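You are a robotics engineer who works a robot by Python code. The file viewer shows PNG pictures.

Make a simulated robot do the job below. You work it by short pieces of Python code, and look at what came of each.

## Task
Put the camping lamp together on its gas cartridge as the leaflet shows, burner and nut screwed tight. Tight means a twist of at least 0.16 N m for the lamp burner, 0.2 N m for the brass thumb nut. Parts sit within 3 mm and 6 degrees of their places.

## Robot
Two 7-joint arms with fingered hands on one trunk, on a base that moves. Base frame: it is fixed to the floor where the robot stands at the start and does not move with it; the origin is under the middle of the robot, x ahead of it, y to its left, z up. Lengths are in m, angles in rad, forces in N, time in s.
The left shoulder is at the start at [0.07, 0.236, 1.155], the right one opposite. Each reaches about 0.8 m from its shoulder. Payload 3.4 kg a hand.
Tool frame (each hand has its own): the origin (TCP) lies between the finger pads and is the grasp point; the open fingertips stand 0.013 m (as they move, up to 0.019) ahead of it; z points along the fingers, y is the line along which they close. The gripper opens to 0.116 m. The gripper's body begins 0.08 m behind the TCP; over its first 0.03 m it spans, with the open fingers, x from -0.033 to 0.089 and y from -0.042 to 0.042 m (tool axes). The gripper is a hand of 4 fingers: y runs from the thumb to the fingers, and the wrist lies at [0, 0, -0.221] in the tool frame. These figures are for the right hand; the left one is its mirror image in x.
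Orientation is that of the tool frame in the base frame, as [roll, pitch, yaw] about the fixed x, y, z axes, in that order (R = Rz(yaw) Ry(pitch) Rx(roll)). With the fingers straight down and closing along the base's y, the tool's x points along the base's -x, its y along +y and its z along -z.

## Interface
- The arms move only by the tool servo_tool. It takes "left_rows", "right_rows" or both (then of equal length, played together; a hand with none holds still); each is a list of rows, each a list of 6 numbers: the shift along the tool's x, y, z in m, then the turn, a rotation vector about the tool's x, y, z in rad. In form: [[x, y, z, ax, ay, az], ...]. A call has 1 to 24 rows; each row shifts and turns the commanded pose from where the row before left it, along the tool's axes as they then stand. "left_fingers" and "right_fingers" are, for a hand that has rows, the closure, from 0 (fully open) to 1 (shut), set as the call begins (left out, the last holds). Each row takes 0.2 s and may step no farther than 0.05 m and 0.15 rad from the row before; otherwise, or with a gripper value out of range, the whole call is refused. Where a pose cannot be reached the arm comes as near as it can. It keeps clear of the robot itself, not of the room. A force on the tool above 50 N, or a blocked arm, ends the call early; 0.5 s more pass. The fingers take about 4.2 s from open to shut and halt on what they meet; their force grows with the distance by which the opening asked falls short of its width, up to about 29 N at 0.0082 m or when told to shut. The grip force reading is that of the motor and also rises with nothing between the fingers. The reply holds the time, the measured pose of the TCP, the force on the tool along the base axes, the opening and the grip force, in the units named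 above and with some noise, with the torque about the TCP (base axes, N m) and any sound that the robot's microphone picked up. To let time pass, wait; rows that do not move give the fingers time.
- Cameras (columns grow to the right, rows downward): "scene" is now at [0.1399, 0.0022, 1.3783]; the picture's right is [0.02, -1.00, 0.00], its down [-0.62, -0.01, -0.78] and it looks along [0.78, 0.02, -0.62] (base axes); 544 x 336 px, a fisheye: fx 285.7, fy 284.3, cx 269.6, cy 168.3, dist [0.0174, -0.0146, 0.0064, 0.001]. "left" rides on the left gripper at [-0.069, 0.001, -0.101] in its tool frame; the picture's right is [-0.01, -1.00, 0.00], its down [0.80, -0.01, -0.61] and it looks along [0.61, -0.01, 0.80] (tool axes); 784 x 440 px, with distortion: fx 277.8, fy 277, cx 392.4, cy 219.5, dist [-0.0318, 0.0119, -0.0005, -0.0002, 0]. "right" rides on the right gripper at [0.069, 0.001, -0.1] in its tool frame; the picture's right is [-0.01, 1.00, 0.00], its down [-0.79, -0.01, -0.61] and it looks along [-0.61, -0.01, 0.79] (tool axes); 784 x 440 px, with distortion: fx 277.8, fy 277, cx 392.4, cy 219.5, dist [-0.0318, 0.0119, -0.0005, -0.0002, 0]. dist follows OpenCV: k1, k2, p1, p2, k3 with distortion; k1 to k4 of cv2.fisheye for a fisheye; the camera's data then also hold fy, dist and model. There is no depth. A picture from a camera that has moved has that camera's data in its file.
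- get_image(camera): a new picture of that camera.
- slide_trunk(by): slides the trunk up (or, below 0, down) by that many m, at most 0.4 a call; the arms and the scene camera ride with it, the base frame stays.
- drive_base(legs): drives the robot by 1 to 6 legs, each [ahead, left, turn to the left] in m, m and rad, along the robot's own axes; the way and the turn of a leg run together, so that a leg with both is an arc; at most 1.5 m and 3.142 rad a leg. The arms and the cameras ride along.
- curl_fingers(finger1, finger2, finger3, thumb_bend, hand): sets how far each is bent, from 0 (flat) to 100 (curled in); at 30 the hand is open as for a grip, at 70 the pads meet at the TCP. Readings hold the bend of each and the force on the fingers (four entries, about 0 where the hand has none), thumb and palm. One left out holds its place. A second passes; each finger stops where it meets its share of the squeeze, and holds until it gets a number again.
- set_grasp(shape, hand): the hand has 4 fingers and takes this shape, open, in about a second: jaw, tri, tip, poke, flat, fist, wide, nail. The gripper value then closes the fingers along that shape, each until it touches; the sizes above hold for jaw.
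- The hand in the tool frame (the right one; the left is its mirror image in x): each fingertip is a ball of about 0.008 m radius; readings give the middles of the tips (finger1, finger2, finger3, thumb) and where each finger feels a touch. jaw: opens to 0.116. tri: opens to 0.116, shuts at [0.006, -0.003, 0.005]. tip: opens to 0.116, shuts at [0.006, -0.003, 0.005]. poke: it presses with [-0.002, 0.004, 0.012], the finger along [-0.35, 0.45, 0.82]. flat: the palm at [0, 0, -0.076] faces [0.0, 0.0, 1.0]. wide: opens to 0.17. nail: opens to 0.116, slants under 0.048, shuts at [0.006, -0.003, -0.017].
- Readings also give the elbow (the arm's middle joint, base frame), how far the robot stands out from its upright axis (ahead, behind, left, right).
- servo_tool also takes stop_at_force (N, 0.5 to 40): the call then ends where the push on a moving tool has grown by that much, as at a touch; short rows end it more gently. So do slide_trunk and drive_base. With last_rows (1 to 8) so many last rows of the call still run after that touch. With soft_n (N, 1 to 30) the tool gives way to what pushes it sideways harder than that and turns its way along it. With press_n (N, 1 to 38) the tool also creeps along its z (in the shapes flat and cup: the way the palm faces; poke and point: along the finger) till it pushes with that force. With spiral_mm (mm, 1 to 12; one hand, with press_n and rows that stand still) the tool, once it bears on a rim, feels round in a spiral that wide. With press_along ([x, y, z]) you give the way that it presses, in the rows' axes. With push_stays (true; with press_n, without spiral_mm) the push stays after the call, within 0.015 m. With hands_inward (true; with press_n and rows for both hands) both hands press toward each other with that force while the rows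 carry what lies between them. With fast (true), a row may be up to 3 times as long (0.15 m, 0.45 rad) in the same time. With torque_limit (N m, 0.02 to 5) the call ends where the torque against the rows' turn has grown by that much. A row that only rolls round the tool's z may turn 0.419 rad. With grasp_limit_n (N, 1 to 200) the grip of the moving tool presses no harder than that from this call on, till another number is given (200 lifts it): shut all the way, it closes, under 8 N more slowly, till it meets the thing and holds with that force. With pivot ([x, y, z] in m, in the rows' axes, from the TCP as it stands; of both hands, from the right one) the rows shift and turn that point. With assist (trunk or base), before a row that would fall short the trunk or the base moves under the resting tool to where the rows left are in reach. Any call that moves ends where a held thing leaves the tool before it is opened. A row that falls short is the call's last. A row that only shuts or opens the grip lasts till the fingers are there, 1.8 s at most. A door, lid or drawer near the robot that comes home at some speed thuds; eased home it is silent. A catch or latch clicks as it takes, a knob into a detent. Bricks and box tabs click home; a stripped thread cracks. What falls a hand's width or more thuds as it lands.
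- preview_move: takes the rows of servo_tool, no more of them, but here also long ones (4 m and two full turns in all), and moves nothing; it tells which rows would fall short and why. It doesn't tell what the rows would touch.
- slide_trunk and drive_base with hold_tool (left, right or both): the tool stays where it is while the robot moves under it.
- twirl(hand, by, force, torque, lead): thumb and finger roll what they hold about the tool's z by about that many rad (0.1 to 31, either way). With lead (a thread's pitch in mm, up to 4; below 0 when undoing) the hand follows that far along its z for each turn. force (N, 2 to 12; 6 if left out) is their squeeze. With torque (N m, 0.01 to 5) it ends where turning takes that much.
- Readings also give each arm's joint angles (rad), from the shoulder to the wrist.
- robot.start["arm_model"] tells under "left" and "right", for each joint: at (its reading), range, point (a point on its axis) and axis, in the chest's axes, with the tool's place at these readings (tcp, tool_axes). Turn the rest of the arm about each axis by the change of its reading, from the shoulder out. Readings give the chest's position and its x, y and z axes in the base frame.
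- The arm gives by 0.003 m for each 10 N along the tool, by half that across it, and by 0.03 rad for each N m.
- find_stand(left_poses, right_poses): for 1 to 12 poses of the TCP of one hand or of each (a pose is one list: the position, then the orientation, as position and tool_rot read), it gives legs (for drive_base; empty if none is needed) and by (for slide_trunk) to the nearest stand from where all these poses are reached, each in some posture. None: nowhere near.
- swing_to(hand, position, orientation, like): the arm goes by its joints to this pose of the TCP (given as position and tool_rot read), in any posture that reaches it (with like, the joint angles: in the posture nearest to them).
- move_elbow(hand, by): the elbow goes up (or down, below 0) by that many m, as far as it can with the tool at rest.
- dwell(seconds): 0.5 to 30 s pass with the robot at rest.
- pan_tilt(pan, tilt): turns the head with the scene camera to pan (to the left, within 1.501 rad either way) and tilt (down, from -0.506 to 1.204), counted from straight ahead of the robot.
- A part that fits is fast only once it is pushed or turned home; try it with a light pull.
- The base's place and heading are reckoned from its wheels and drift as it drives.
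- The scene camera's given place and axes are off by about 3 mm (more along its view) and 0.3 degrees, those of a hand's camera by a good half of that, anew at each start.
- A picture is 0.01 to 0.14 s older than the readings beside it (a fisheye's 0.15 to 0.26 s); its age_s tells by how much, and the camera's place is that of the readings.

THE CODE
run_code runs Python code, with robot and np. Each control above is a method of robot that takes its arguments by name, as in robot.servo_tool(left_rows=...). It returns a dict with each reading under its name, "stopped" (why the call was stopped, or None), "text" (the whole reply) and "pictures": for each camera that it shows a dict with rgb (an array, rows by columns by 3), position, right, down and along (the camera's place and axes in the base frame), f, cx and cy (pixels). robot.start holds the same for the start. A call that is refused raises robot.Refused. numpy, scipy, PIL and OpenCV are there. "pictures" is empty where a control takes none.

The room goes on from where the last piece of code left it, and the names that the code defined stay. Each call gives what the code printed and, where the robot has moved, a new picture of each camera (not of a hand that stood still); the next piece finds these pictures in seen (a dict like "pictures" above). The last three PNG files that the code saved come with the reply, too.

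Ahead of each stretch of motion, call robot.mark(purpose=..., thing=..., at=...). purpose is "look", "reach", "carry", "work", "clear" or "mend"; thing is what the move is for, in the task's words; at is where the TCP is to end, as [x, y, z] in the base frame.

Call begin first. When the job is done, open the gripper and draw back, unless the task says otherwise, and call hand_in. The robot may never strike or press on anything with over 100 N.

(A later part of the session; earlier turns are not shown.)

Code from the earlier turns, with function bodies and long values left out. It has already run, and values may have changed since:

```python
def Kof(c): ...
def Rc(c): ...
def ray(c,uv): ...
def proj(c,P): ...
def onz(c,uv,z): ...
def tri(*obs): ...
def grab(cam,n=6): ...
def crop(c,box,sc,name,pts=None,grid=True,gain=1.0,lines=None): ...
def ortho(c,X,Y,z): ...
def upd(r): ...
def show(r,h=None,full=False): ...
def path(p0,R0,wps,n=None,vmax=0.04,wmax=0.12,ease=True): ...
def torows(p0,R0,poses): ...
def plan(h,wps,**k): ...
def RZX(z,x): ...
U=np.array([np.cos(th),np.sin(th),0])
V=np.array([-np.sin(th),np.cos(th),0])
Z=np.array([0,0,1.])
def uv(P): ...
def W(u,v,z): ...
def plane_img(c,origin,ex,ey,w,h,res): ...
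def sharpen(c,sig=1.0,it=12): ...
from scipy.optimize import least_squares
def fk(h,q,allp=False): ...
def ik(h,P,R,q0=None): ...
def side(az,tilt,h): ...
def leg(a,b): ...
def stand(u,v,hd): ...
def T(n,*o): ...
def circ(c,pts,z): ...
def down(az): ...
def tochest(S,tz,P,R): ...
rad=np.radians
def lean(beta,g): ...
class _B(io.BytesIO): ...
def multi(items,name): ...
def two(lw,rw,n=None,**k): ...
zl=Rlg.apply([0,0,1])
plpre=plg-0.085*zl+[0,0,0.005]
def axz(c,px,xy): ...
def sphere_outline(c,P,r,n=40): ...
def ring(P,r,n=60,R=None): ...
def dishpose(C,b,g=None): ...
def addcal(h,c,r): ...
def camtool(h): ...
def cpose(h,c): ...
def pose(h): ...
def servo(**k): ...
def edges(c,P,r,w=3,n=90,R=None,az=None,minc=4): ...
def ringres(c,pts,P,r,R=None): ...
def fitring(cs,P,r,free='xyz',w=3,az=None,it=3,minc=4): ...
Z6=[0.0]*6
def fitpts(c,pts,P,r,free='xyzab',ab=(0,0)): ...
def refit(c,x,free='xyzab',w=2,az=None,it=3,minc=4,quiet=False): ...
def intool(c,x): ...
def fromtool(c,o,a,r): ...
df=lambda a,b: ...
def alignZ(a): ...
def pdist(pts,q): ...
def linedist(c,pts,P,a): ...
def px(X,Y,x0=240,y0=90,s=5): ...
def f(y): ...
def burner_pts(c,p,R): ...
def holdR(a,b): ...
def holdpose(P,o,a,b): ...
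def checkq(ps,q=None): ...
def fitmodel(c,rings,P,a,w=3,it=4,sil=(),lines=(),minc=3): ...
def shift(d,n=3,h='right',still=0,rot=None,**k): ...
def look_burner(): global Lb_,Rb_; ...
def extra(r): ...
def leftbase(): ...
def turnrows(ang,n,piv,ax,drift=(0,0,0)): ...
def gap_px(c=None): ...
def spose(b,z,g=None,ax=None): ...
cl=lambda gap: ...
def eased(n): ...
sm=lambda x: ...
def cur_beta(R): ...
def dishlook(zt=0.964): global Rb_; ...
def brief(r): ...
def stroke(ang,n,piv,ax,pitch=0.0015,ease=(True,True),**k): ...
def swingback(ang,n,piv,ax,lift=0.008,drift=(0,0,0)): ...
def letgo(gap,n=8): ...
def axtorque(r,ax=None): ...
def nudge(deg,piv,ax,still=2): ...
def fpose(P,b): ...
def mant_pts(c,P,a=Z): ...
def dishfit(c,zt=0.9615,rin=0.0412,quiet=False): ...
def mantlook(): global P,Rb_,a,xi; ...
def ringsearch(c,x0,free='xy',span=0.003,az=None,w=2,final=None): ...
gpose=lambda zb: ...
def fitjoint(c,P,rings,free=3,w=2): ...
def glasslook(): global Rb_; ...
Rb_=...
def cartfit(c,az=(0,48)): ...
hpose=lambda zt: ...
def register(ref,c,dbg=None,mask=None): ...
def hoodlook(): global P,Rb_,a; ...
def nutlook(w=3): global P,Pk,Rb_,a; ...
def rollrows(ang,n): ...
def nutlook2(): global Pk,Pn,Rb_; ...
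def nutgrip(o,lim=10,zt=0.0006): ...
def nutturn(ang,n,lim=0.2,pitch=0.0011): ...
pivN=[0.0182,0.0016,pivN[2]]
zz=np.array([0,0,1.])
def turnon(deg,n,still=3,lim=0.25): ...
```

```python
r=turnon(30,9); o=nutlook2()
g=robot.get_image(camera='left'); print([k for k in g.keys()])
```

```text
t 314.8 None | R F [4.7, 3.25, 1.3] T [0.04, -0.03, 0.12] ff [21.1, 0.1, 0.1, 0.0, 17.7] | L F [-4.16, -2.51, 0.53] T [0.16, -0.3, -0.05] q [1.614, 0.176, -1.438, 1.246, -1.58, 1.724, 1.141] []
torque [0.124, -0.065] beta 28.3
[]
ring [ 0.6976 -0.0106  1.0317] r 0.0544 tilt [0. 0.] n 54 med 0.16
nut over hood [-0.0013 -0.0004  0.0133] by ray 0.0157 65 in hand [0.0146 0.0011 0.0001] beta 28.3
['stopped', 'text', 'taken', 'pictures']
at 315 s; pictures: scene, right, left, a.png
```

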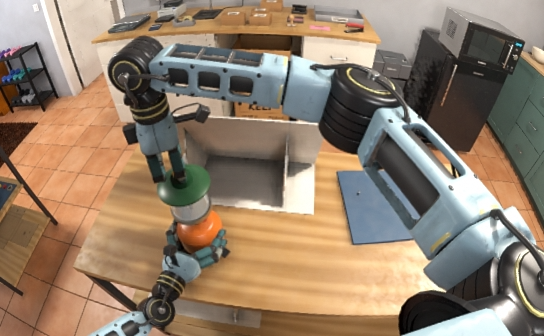

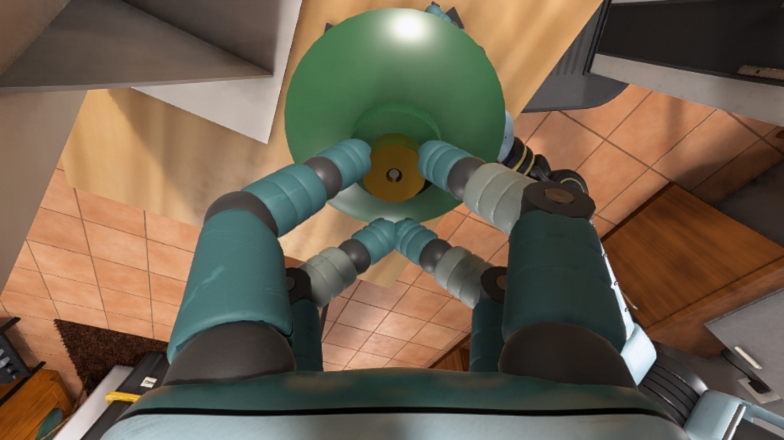

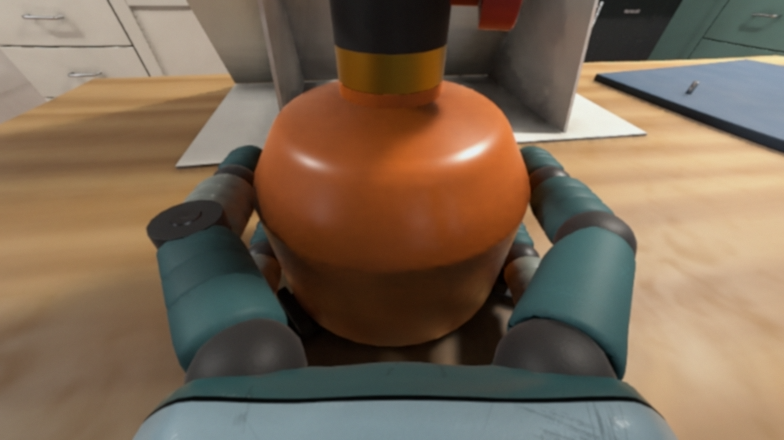

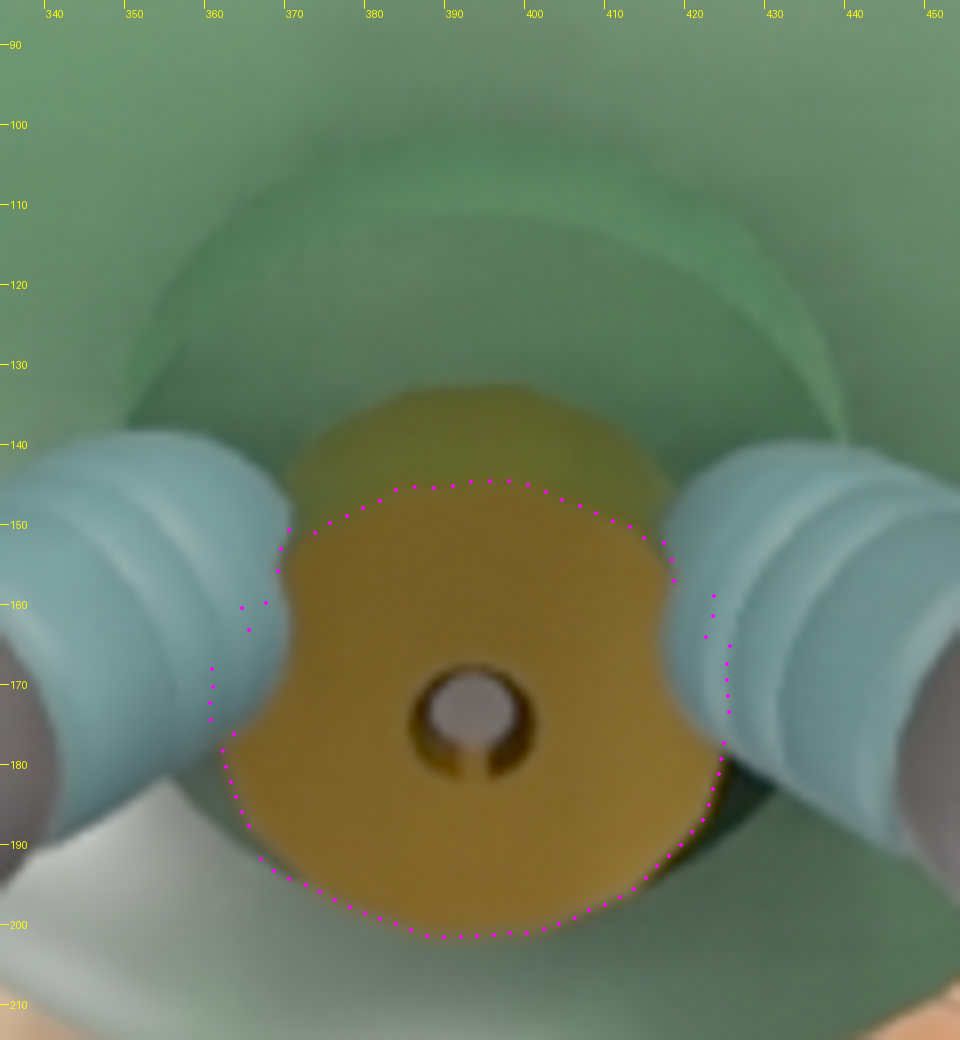

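```python
print(r['text'])
r=letgo(0.036,6); assert max(r['right_finger forces'])<0.5
brief(r); o=nutlook2()
```

```text
time_s: 314.8
left_position: [0.6992, -0.0127, 0.8584]
left_tool_rot: [-3.077, 1.459, -1.38]
left_contact_force: [-4.1, -3.0, 0.3]
left_mean force: [-4.16, -2.51, 0.53]
left_wrist_torque: [0.16, -0.3, -0.05]
left_finger_gap: 0.101
left_grip_force: 20.1
left_shape: wide
left_bend: [33.0, 34.0, 36.0, 36.0]
left_finger forces: [23.4, 21.6, 18.0, 0.0, 24.0, 0.1]
left_fingertips: [[-0.0186, 0.0609, 0.0041], [0.0189, 0.0599, 0.006], [0.0183, -0.057, 0.0055], [-0.0195, -0.0561, 0.0048]]
left_touch: [[-0.0184, 0.0552, -0.0072], [0.0177, 0.0552, -0.0018], [0.0192, -0.0521, 0.0024], [-0.0193, -0.0521, -0.0021]]
left_joint angles: [0.527, 0.553, -1.389, 1.557, -1.457, -0.464, -2.485]
left_elbow: [0.6744, -0.5028, 1.0198]
right_position: [0.6848, -0.02, 1.0659]
right_tool_rot: [3.14, -0.008, 0.764]
right_contact_force: [4.9, 3.0, 1.4]
right_mean force: [4.7, 3.25, 1.3]
right_wrist_torque: [0.04, -0.03, 0.12]
right_finger_gap: 0.0173
right_grip_force: 20.0
right_shape: jaw
right_bend: [65.0, 72.0, 72.0, 63.0]
right_finger forces: [21.1, 0.1, 0.1, 0.0, 17.7, 0.0]
right_fingertips: [[0.019, 0.0158, 0.0038], [-0.0195, 0.0047, 0.0002], [-0.0187, -0.0056, -0.0002], [0.0186, -0.0161, 0.0039]]
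right_touch: [[0.0166, 0.012, 0.0046], -, -, [0.0178, -0.0123, 0.004]]
right_joint angles: [1.614, 0.176, -1.438, 1.246, -1.58, 1.724, 1.141]
right_elbow: [0.9805, 0.0484, 1.2454]
right joints allow a turn about the tool's z of: [1.745, -4.014]
trunk travel left (down, up): [-0.735, 0.205]
robot x, y, heading: [1.0615, -0.3723, 2.403]
stands out: [0.571, 0.263, 0.425, 0.323]
chest position: [1.0578, -0.3705, 1.2284]
chest axes: [[-0.739, 0.6737, -0.0027], [-0.6737, -0.739, -0.0001], [-0.002, 0.0017, 1.0]]
head pan, tilt: [-0.421, 0.798]
open 317.2 0.038 [0.0, 0.0, 0.0, 0.0, 0.0, 0.1] [0.88, 0.65, -0.37] [0.03, 0.0, 0.01]
t 317.2 None | R F [0.88, 0.65, -0.37] T [0.03, 0.0, 0.01] ff [0.0, 0.0, 0.0, 0.0, 0.0] | L F [-1.08, -0.8, 0.15] T [0.03, 0.13, -0.03] q [1.614, 0.178, -1.438, 1.25, -1.58, 1.723, 1.143] []
ring [ 0.7009 -0.0094  1.0308] r 0.0544 tilt [0. 0.] n 60 med 0.10
nut over hood [-0.0004  0.      0.0134] by ray 0.0139 85 in hand [0.0193 0.0032 0.0005] beta 28.2
at 317 s; pictures: scene, right, left, a.png
```

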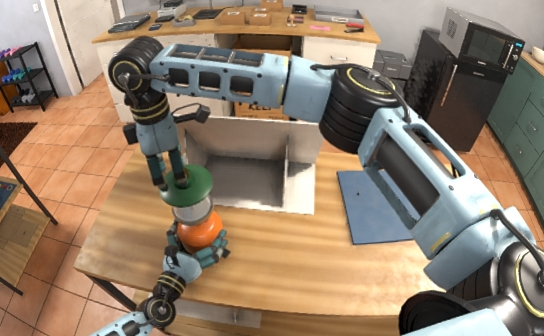

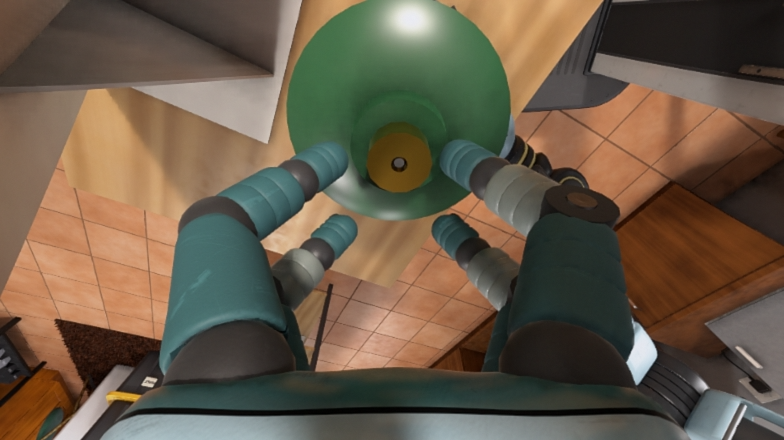

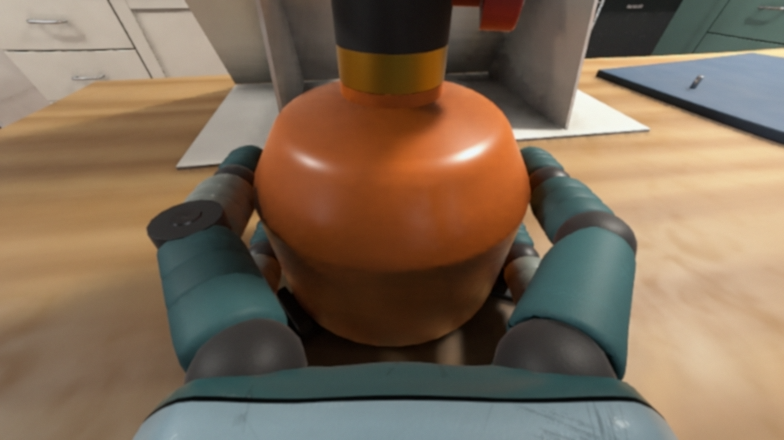

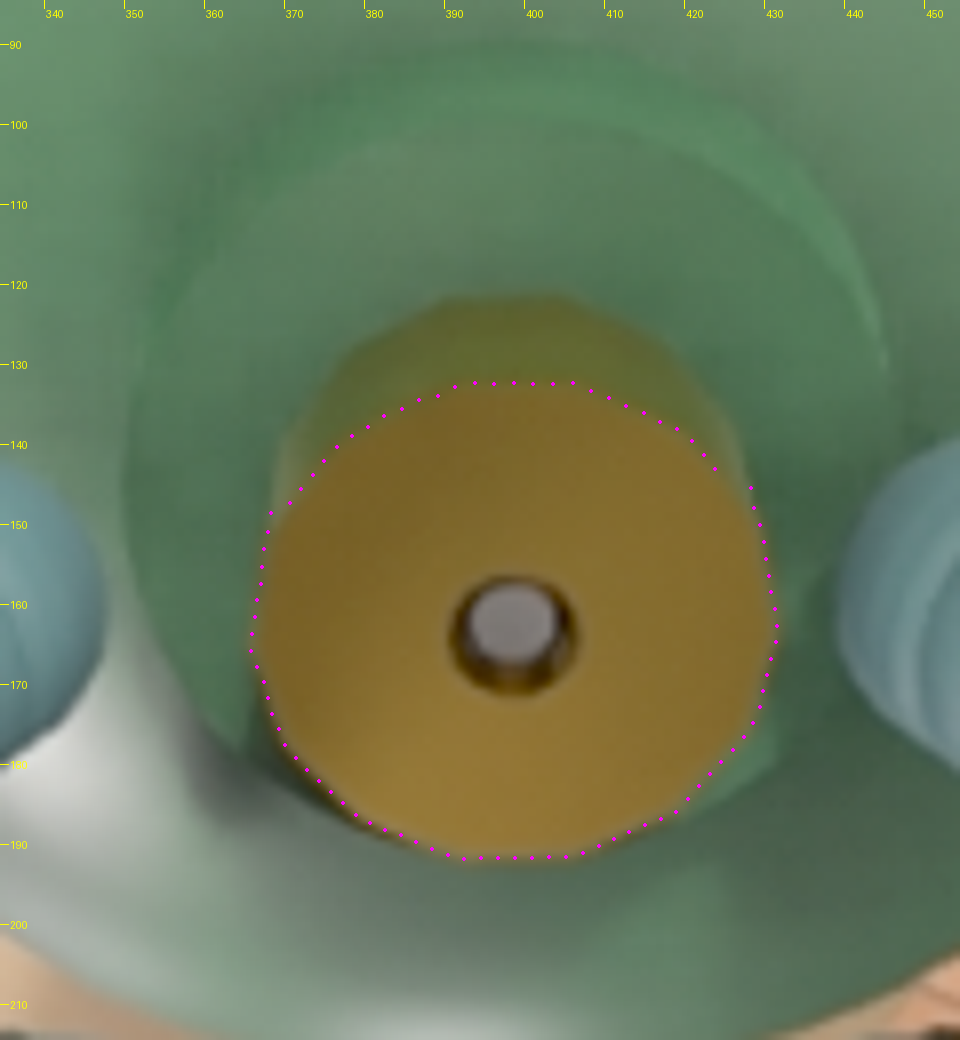

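```python
def nutphase(c=None):
    # phase of the 14-gon of the nut's top, about the base z (deg, mod 360/14)
    x,e=refit(Rb_,np.r_[Pn,0.0129,0,0],'xyz',2,quiet=True,minc=3)
    return x,e
Rb_open=Rb_; Pn_open=Pn.copy()
o=nutgrip(o,lim=29,zt=0.0005)
```

```text
t 318.7 None | R F [0.84, -0.08, 0.26] T [-0.08, -0.02, -0.06] ff [27.6, 0.1, 0.0, 0.0, 26.5] | L F [-0.56, -0.25, -0.08] T [0.06, 0.07, 0.02] q [1.613, 0.18, -1.438, 1.251, -1.578, 1.723, 1.147] []
28.8
ring [ 0.6995 -0.0073  1.0317] r 0.0544 tilt [0. 0.] n 60 med 0.10
nut over hood [-0.0005  0.      0.0134] by ray 0.0141 67 in hand [ 0.0192  0.0016 -0.    ] beta 28.2
at 319 s; pictures: scene, right, a.png
```

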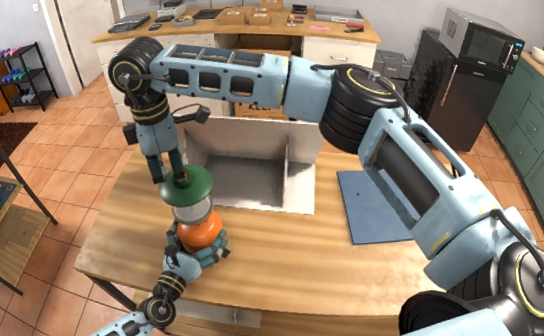

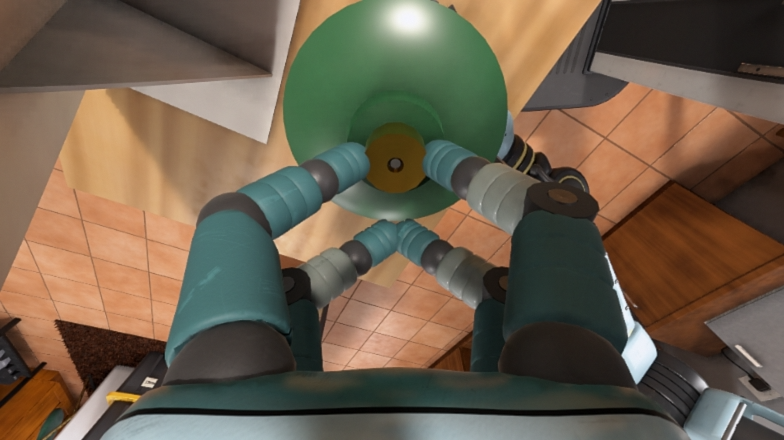

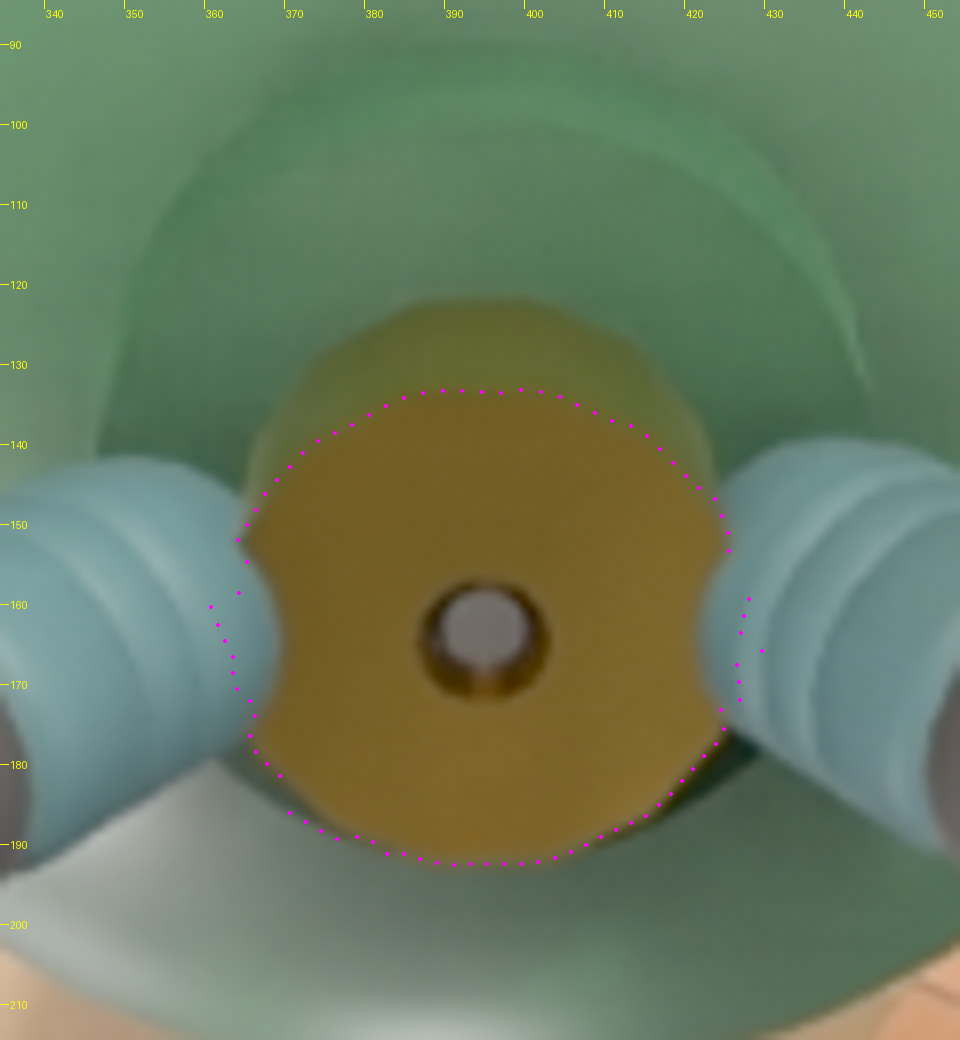

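```python
pivN=[0.0190,0.0014,0.005]
r=turnon(12,5,lim=0.5); o=nutlook2()
```

```text
t 320.4 None | R F [1.11, -0.62, -0.25] T [-0.08, -0.01, 0.06] ff [25.0, 0.1, 0.1, 0.0, 24.1] | L F [-0.55, 0.36, -0.07] T [0.1, 0.06, -0.03] q [1.613, 0.176, -1.438, 1.236, -1.581, 1.719, 1.335] []
torque [0.078, -0.031] beta 16.5
[]
ring [ 0.7001 -0.0084  1.0299] r 0.0544 tilt [0. 0.] n 54 med 0.10
nut over hood [-0.0004  0.      0.0131] by ray 0.0138 61 in hand [0.019  0.002  0.0003] beta 16.5
at 320 s; pictures: scene, right, a.png
```

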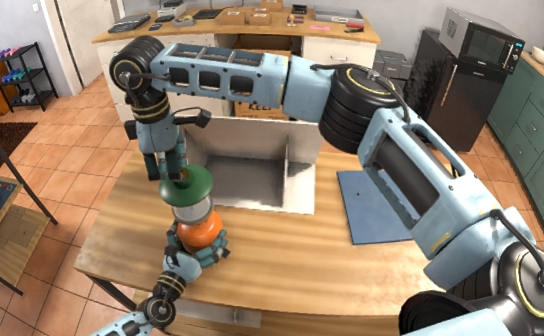

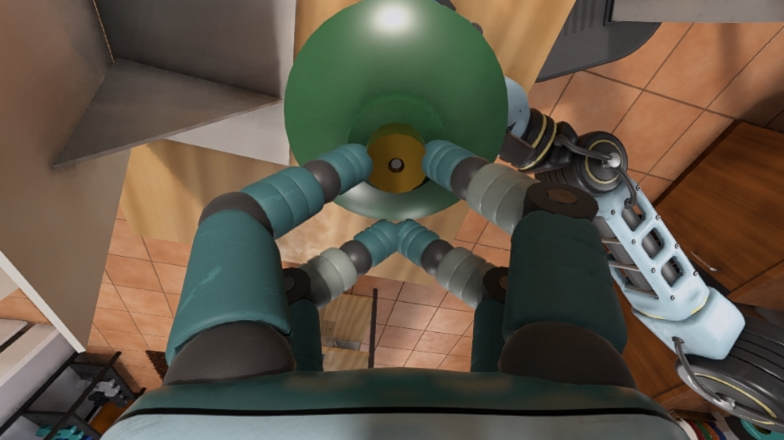

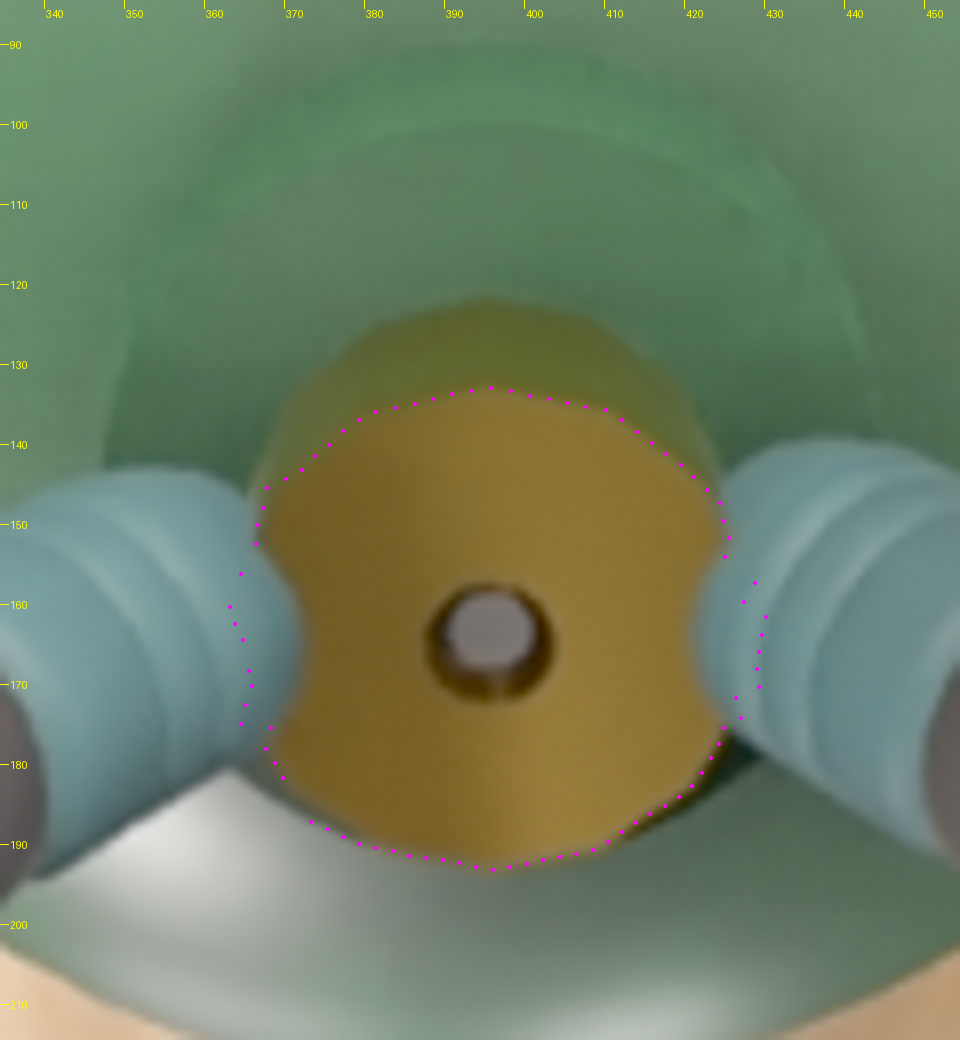

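```python
r=turnon(10,5,lim=0.5); o=nutlook2(); print(r['right_grip_force'],r['right_finger_gap'],r['right_touch'])
```

```text
t 322.1 None | R F [0.59, -1.85, -0.11] T [-0.09, 0.04, 0.12] ff [26.6, 0.0, 0.0, 0.0, 24.9] | L F [-0.81, 0.73, -0.29] T [0.01, 0.03, -0.1] q [1.613, 0.175, -1.438, 1.22, -1.581, 1.721, 1.491] []
torque [0.155, -0.101] beta 6.9
[]
ring [ 0.6999 -0.0092  1.0315] r 0.0544 tilt [0. 0.] n 54 med 0.13
nut over hood [-0.0001  0.0001  0.0135] by ray 0.0137 62 in hand [ 0.0189  0.0024 -0.    ] beta 6.9
29.2 0.0206 [[0.0187, 0.0136, 0.0046], None, None, [0.0184, -0.0111, 0.0029]]
at 322 s; pictures: scene, right, a.png
```

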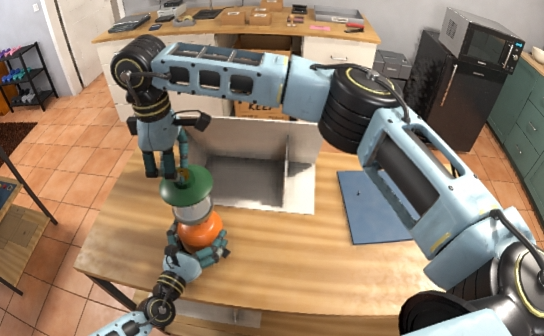

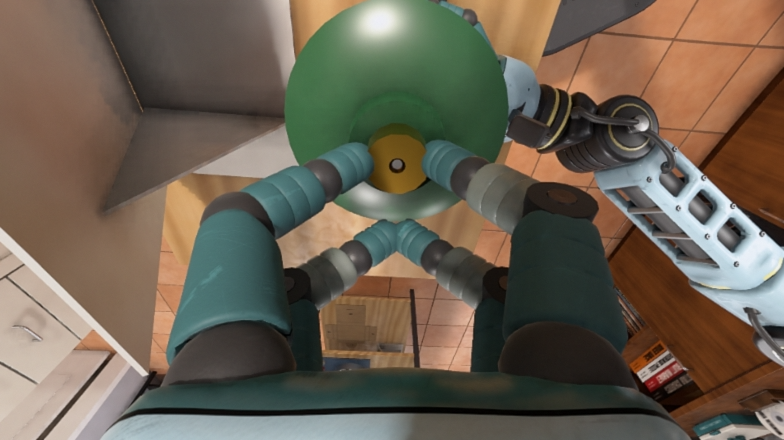

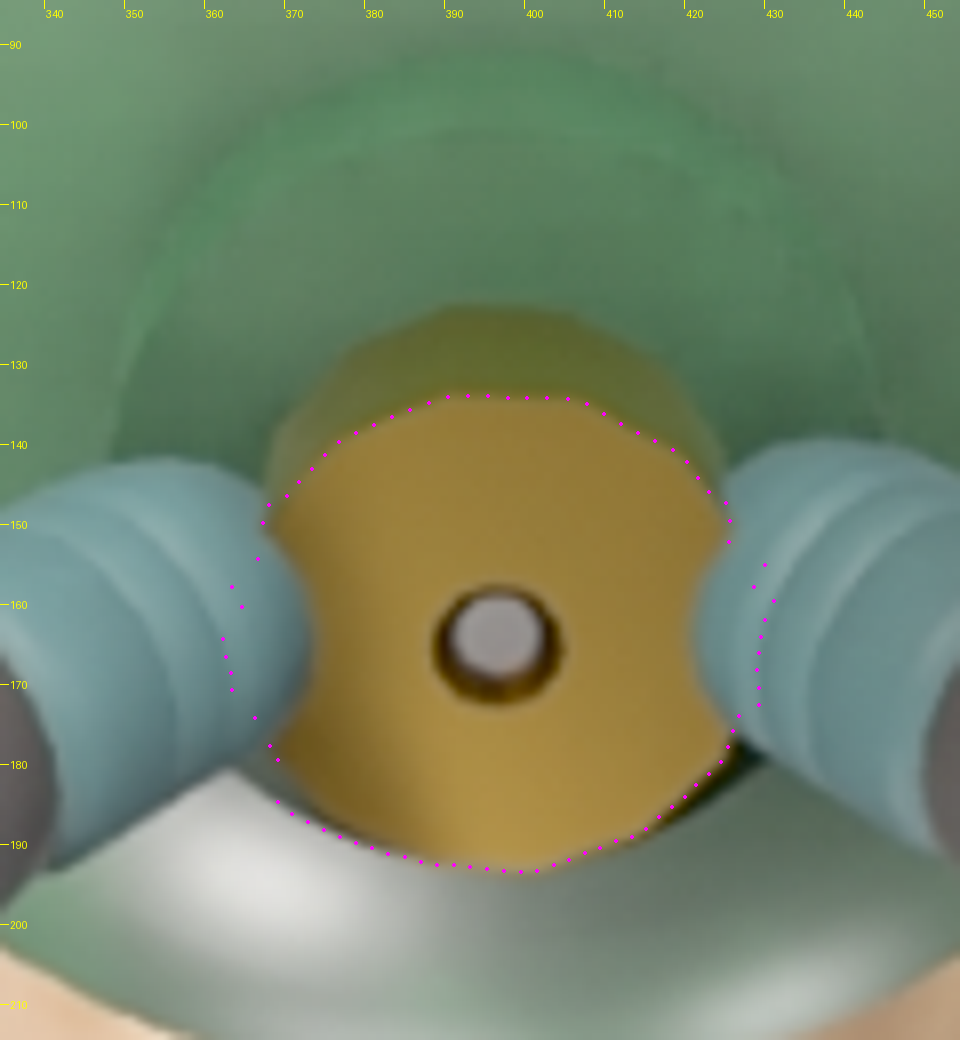

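```python
def polyphase(c,P,ns=(14,),verbose=True):
    e=np.array(edges(c,P,0.0129,2,minc=3)); d=np.atleast_2d(ray(c,e)); o_=c['position']; X=o_+d*((P[2]-o_[2])/d[:,2])[:,None]
    out=[]
    for n in ns:
        best=None
        for ph in np.arange(0,1,0.125)*2*np.pi/n:
            def f(y):
                q=X[:,:2]-P[:2]-y[:2]/1000; a=np.arctan2(q[:,1],q[:,0]); rr=np.linalg.norm(q,axis=1)*1000
                t=(a-y[3])%(2*np.pi/n)-np.pi/n
                return rr*np.cos(t)-y[2]*np.cos(np.pi/n)-y[4]*np.cos(2*a)-y[5]*np.sin(2*a)
            s=least_squares(f,[0,0,13.1,ph,0,0],loss='cauchy',f_scale=0.05)
            if best is None or s.cost<best.cost: best=s
        out.append(np.degrees(best.x[3])%(360/n))
        if verbose: print(n,'cost %.3f'%best.cost,'r %.2f'%best.x[2],'phase %.1f'%out[-1],len(e))
    return out
polyphase(Rb_open,Pn_open,(12,13,14,15,16)); polyphase(Rb_,Pn,(12,13,14,15,16))
print(r['text'])
```

```text
12 cost 0.193 r 13.25 phase 18.6 89
13 cost 0.169 r 13.16 phase 15.1 89
14 cost 0.077 r 13.13 phase 6.0 89
15 cost 0.168 r 13.11 phase 6.2 89
16 cost 0.164 r 13.05 phase 9.5 89
12 cost 0.230 r 13.25 phase 0.4 83
13 cost 0.231 r 13.17 phase 6.4 83
14 cost 0.202 r 13.12 phase 6.1 83
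15 cost 0.223 r 13.15 phase 6.3 83
16 cost 0.218 r 13.08 phase 9.0 83
time_s: 322.1
left_position: [0.7008, -0.0112, 0.8583]
left_tool_rot: [3.109, 1.458, -1.479]
left_contact_force: [-0.9, 0.4, 0.3]
left_mean force: [-0.81, 0.73, -0.29]
left_wrist_torque: [0.01, 0.03, -0.1]
left_finger_gap: 0.1011
left_grip_force: 19.9
left_shape: wide
left_bend: [33.0, 34.0, 36.0, 36.0]
left_finger forces: [21.6, 21.9, 16.9, 0.1, 25.6, 0.1]
left_fingertips: [[-0.0191, 0.0615, 0.005], [0.0189, 0.0599, 0.006], [0.0183, -0.057, 0.0055], [-0.0175, -0.0573, 0.0049]]
left_touch: [[-0.0192, 0.0548, -0.0071], [0.0184, 0.0547, -0.0022], [0.0193, -0.0522, 0.0018], [-0.018, -0.0517, -0.0022]]
left_joint angles: [0.527, 0.55, -1.391, 1.555, -1.454, -0.464, -2.501]
left_elbow: [0.6743, -0.5014, 1.0165]
right_position: [0.6817, -0.0127, 1.0645]
right_tool_rot: [-3.141, -0.005, 0.386]
right_contact_force: [-0.3, -1.8, 0.4]
right_mean force: [0.59, -1.85, -0.11]
right_wrist_torque: [-0.09, 0.04, 0.12]
right_finger_gap: 0.0206
right_grip_force: 29.2
right_shape: jaw
right_bend: [64.0, 72.0, 73.0, 62.0]
right_finger forces: [26.6, 0.0, 0.0, 0.0, 24.9, 0.0]
right_fingertips: [[0.0187, 0.019, 0.0038], [-0.0196, 0.0059, -0.0011], [-0.0189, -0.0036, -0.0011], [0.0178, -0.015, 0.0031]]
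right_touch: [[0.0187, 0.0136, 0.0046], -, -, [0.0184, -0.0111, 0.0029]]
right_joint angles: [1.613, 0.175, -1.438, 1.22, -1.581, 1.721, 1.491]
right_elbow: [0.9816, 0.0492, 1.2428]
right joints allow a turn about the tool's z of: [1.396, -4.363]
trunk travel left (down, up): [-0.735, 0.205]
robot x, y, heading: [1.0615, -0.3723, 2.403]
stands out: [0.581, 0.263, 0.425, 0.323]
chest position: [1.0564, -0.3697, 1.2288]
chest axes: [[-0.739, 0.6737, -0.0031], [-0.6737, -0.739, -0.0006], [-0.0027, 0.0017, 1.0]]
head pan, tilt: [-0.421, 0.798]
at 322 s; pictures: none, as the robot has not moved
```

```python
p,R=pose('right')
rows=[[0,0.0005/20,0,0,0,rad(1.4)] for i in range(20)]
r=servo(right_rows=rows,pivot=[0.0189,0.0018,0.005],torque_limit=0.15); brief(r); print('torque',axtorque(r)); extra(r); print(r['text'][:300]); o=nutlook2(); polyphase(Rb_,Pn)
```

```text
t 328.4 stopped in row 17 (right hand): the torque grew by the amount asked; the commanded pose is now the measured one | R F [0.9, -1.1, -0.4] T [0.02, 0.02, 0.27] ff [28.6, 0.0, 0.0, 0.0, 27.7] | L F [-0.5, 1.3, 0.9] T [0.08, 0.04, -0.11] q [1.614, 0.178, -1.438, 1.203, -1.583, 1.721, 1.866] []
torque [0.287, -0.109]
['stopped in row 17 (right hand): the torque grew by the amount asked; the commanded pose is now the measured one']
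time_s: 328.4
left_position: [0.701, -0.0111, 0.8583]
left_tool_rot: [3.112, 1.459, -1.485]
left_contact_force: [-0.5, 1.3, 0.9]
left_wrist_torque: [0.08, 0.04, -0.11]
left_finger_gap: 0.1011
left_grip_force: 20.2
left_shape: wide
left_bend: [33.0, 34.0, 36.0, 36.0]
left_finger forces: [21.7, 21.8, 
ring [ 0.6995 -0.0101  1.0306] r 0.0544 tilt [0. 0.] n 56 med 0.11
nut over hood [-0.0002 -0.0001  0.0134] by ray 0.0139 64 in hand [0.0192 0.002  0.0002] beta -15.9
14 cost 0.183 r 13.14 phase 17.6 83
at 328 s; pictures: scene, right, a.png
```

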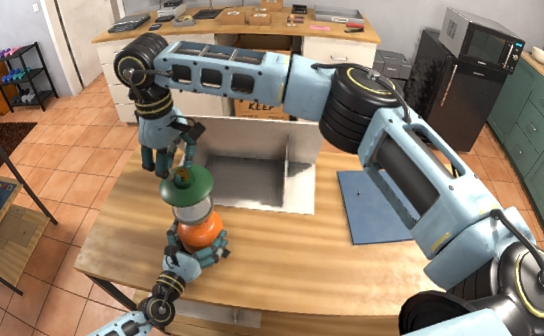

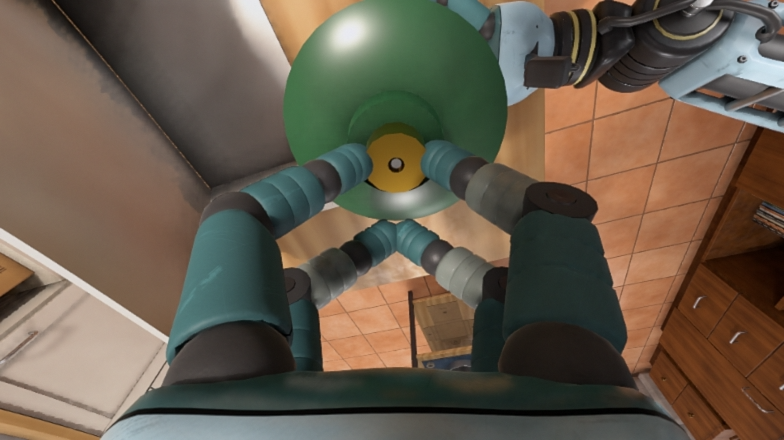

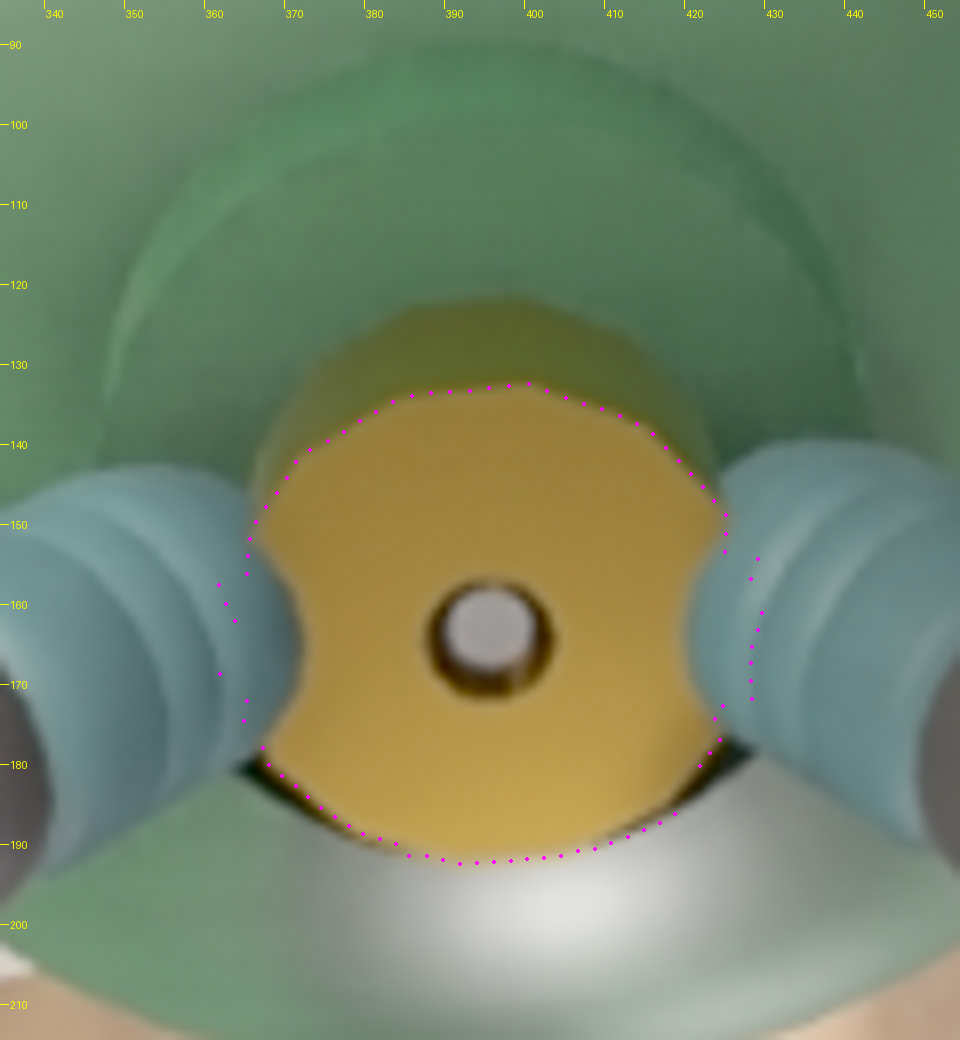

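```python
pivN=[0.0189,0.0018,0.005]
r=turnon(7,5,still=2,lim=0.15); o=nutlook2(); polyphase(Rb_,Pn)
```

```text
t 330.7 None | R F [0.79, -2.0, -0.19] T [0.02, 0.02, 0.31] ff [30.4, 0.0, 0.0, 0.0, 28.2] | L F [-2.06, 1.31, -0.24] T [0.0, 0.07, -0.24] q [1.614, 0.182, -1.438, 1.199, -1.583, 1.721, 1.974] []
torque [0.339, -0.242] beta -22.6
[]
ring [ 0.6992 -0.0086  1.0304] r 0.0544 tilt [0. 0.] n 58 med 0.10
nut over hood [-0.0003  0.0001  0.0133] by ray 0.0139 62 in hand [0.0188 0.0018 0.0003] beta -22.6
14 cost 0.155 r 13.12 phase 13.9 80
at 331 s; pictures: scene, right, a.png
```

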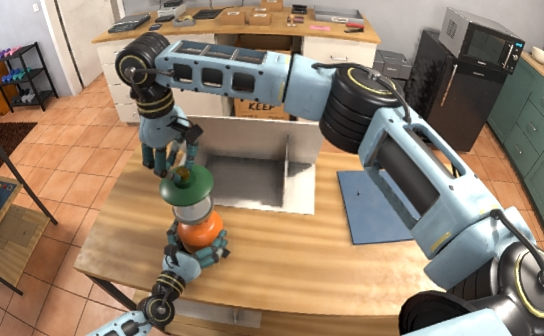

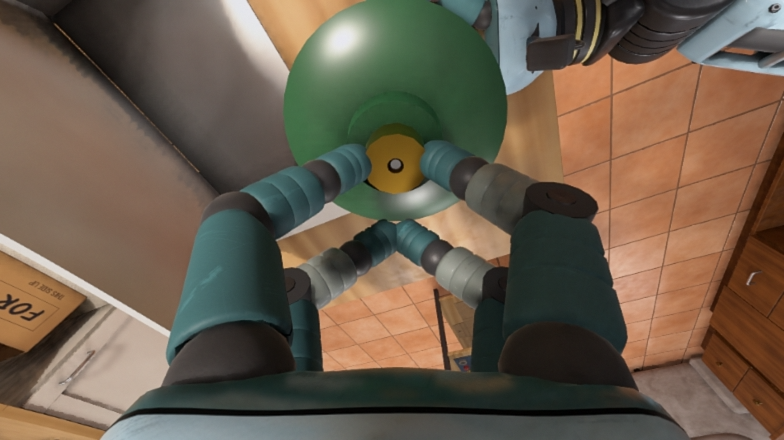

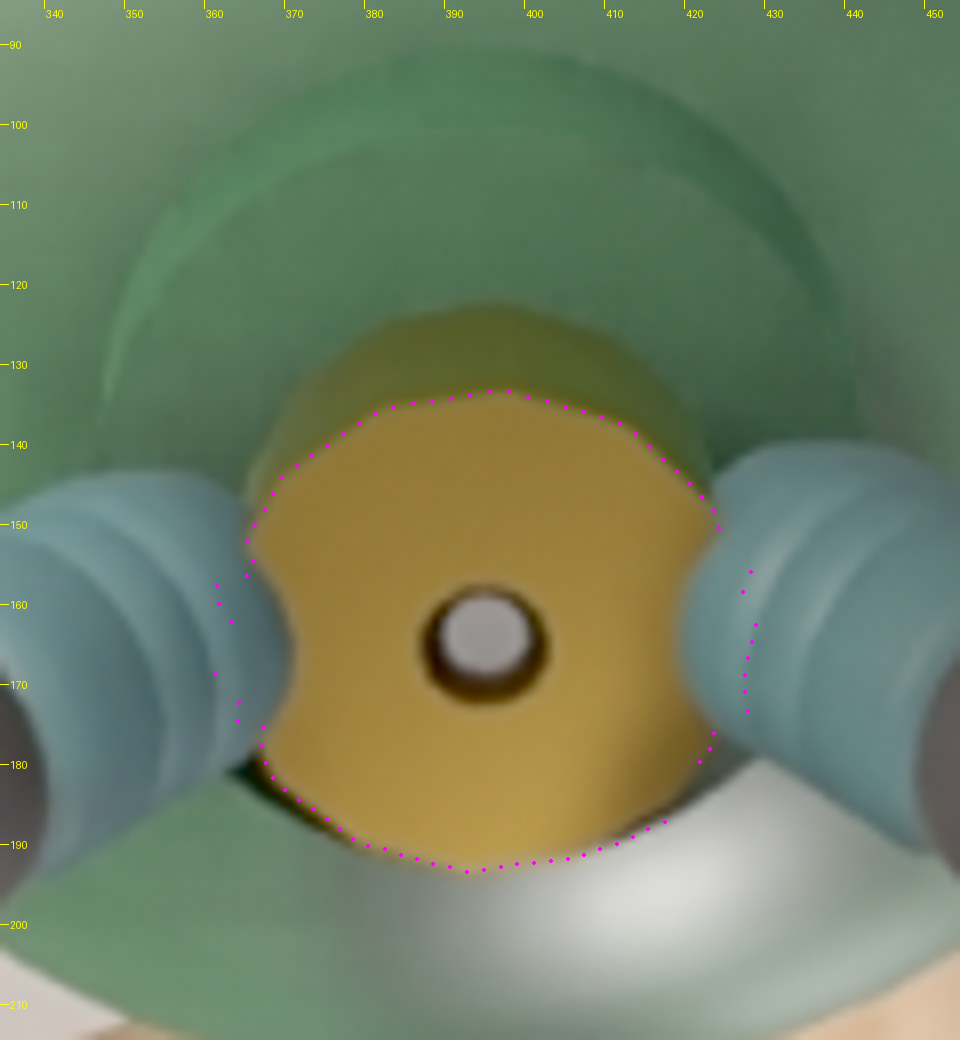

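```python
p,R=pose('right'); pr_end=p+Z*0.07+U*0.20-V*0.08
robot.mark(purpose="clear",thing="brass thumb nut",at=[float(v) for v in pr_end])
r=letgo(0.046,7); brief(r); o=nutlook2(); polyphase(Rb_,Pn)
print(pose('left'),plpre,zl,uv(pose('left')[0]),uv(plpre),uv(pr_end),pr_end)
```

```text
open 333.1 0.0467 [0.1, 0.1, 0.0, 0.1, 0.1, 0.0] [0.14, -0.43, 0.0] [0.01, -0.03, 0.01]
t 333.1 None | R F [0.14, -0.43, 0.0] T [0.01, -0.03, 0.01] ff [0.1, 0.1, 0.0, 0.1, 0.1] | L F [-1.37, 0.44, 0.15] T [0.06, 0.06, -0.09] q [1.614, 0.182, -1.438, 1.197, -1.583, 1.721, 1.984] []
ring [ 0.7002 -0.0098  1.0305] r 0.0544 tilt [0. 0.] n 63 med 0.10
nut over hood [-0.0003 -0.0002  0.0134] by ray 0.0139 80 in hand [0.0194 0.0032 0.0004] beta -23.1
14 cost 0.092 r 13.13 phase 14.9 88
(array([ 0.7027, -0.012 ,  0.8563]), Rotation.from_matrix(array([[ 0.0091, -0.9934, -0.114 ],
                            [-0.1109, -0.1143,  0.9872],
                            [-0.9938,  0.0036, -0.1112]]))) [ 0.7094 -0.0976  0.8688] [-0.1281  0.9843 -0.1219] [0.3397 0.146  0.8563] [0.3234 0.0617 0.8688] [0.5203 0.0792 1.1352] [ 0.8945 -0.0284  1.1352]
at 333 s; pictures: scene, right, a.png
```

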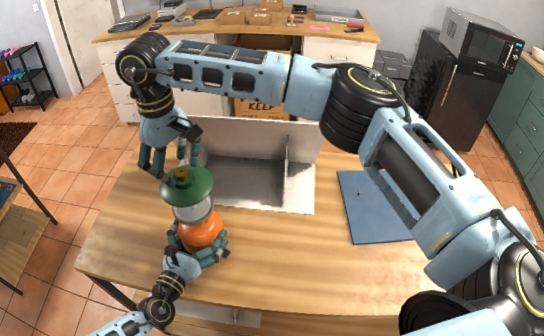

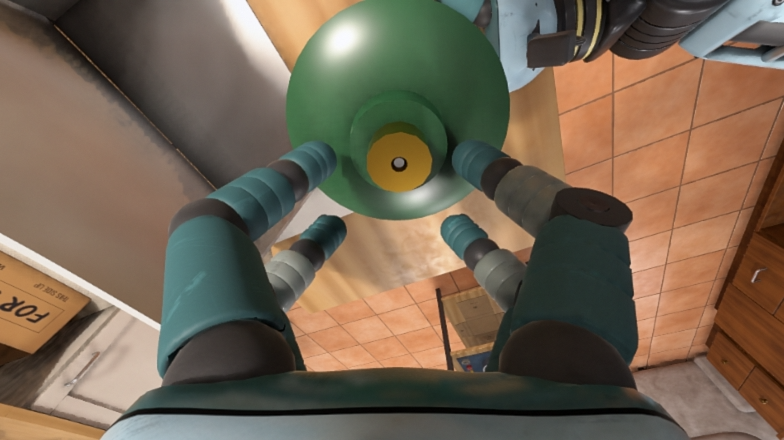

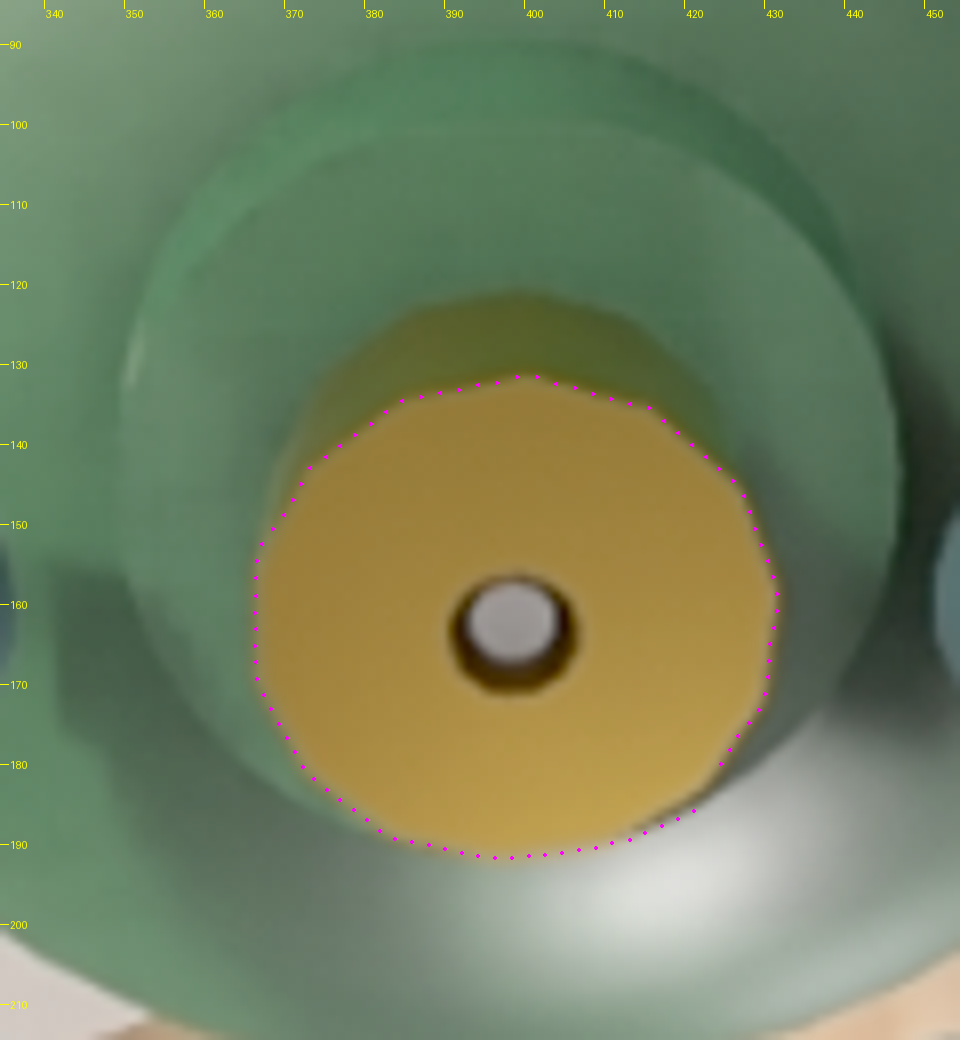

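```python
p,R=pose('right')
rows=plan('right',[(p+Z*0.04,R),(p+Z*0.062+U*0.06-V*0.025,R),(pr_end,R)],n=12)
t_=robot.preview_move(right_rows=rows)['text']; print(t_); assert t_.startswith('every row is in reach')
r=servo(right_rows=rows,left_rows=[Z6]*len(rows),left_fingers=0.15); brief(r); print(r['left_finger_gap'],r['left_finger forces'],r['left_position'],r['left_fingertips']); extra(r)
pl_,Rl_=pose('left')
lrows=plan('left',[(pl_-zl*0.07,Rl_),(pl_-zl*0.15+Z*0.015,Rl_)],n=10)
print(robot.preview_move(left_rows=lrows)['text'])
```

```text
every row is in reach
right fingertips at the last pose, as now bent (base frame): [[0.91, -0.062, 1.129], [0.873, -0.056, 1.129], [0.881, 0.005, 1.129], [0.919, -0.001, 1.129]]
t 336.8 None | R F [0.1, -1.4, 0.8] T [0.01, 0.01, -0.02] ff [0.1, 0.0, 0.0, 0.0, 0.0] | L F [0.7, 0.3, -0.1] T [0.03, -0.03, -0.01] q [1.803, 0.853, -1.368, 2.162, -1.227, 1.796, 2.328] []
0.1457 [0.0, 0.0, 0.1, 0.0, 0.1, 0.1] [0.7018, -0.0112, 0.8579] [[-0.0184, 0.08, -0.0048], [0.0188, 0.0812, -0.0049], [0.0193, -0.0801, -0.0035], [-0.0191, -0.0798, -0.0047]]
[]
every row is in reach
left fingertips at the last pose, as now bent (base frame): [[0.643, -0.171, 0.911], [0.643, -0.175, 0.873], [0.802, -0.155, 0.872], [0.802, -0.152, 0.91]]
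at 337 s; pictures: scene, right, left
```

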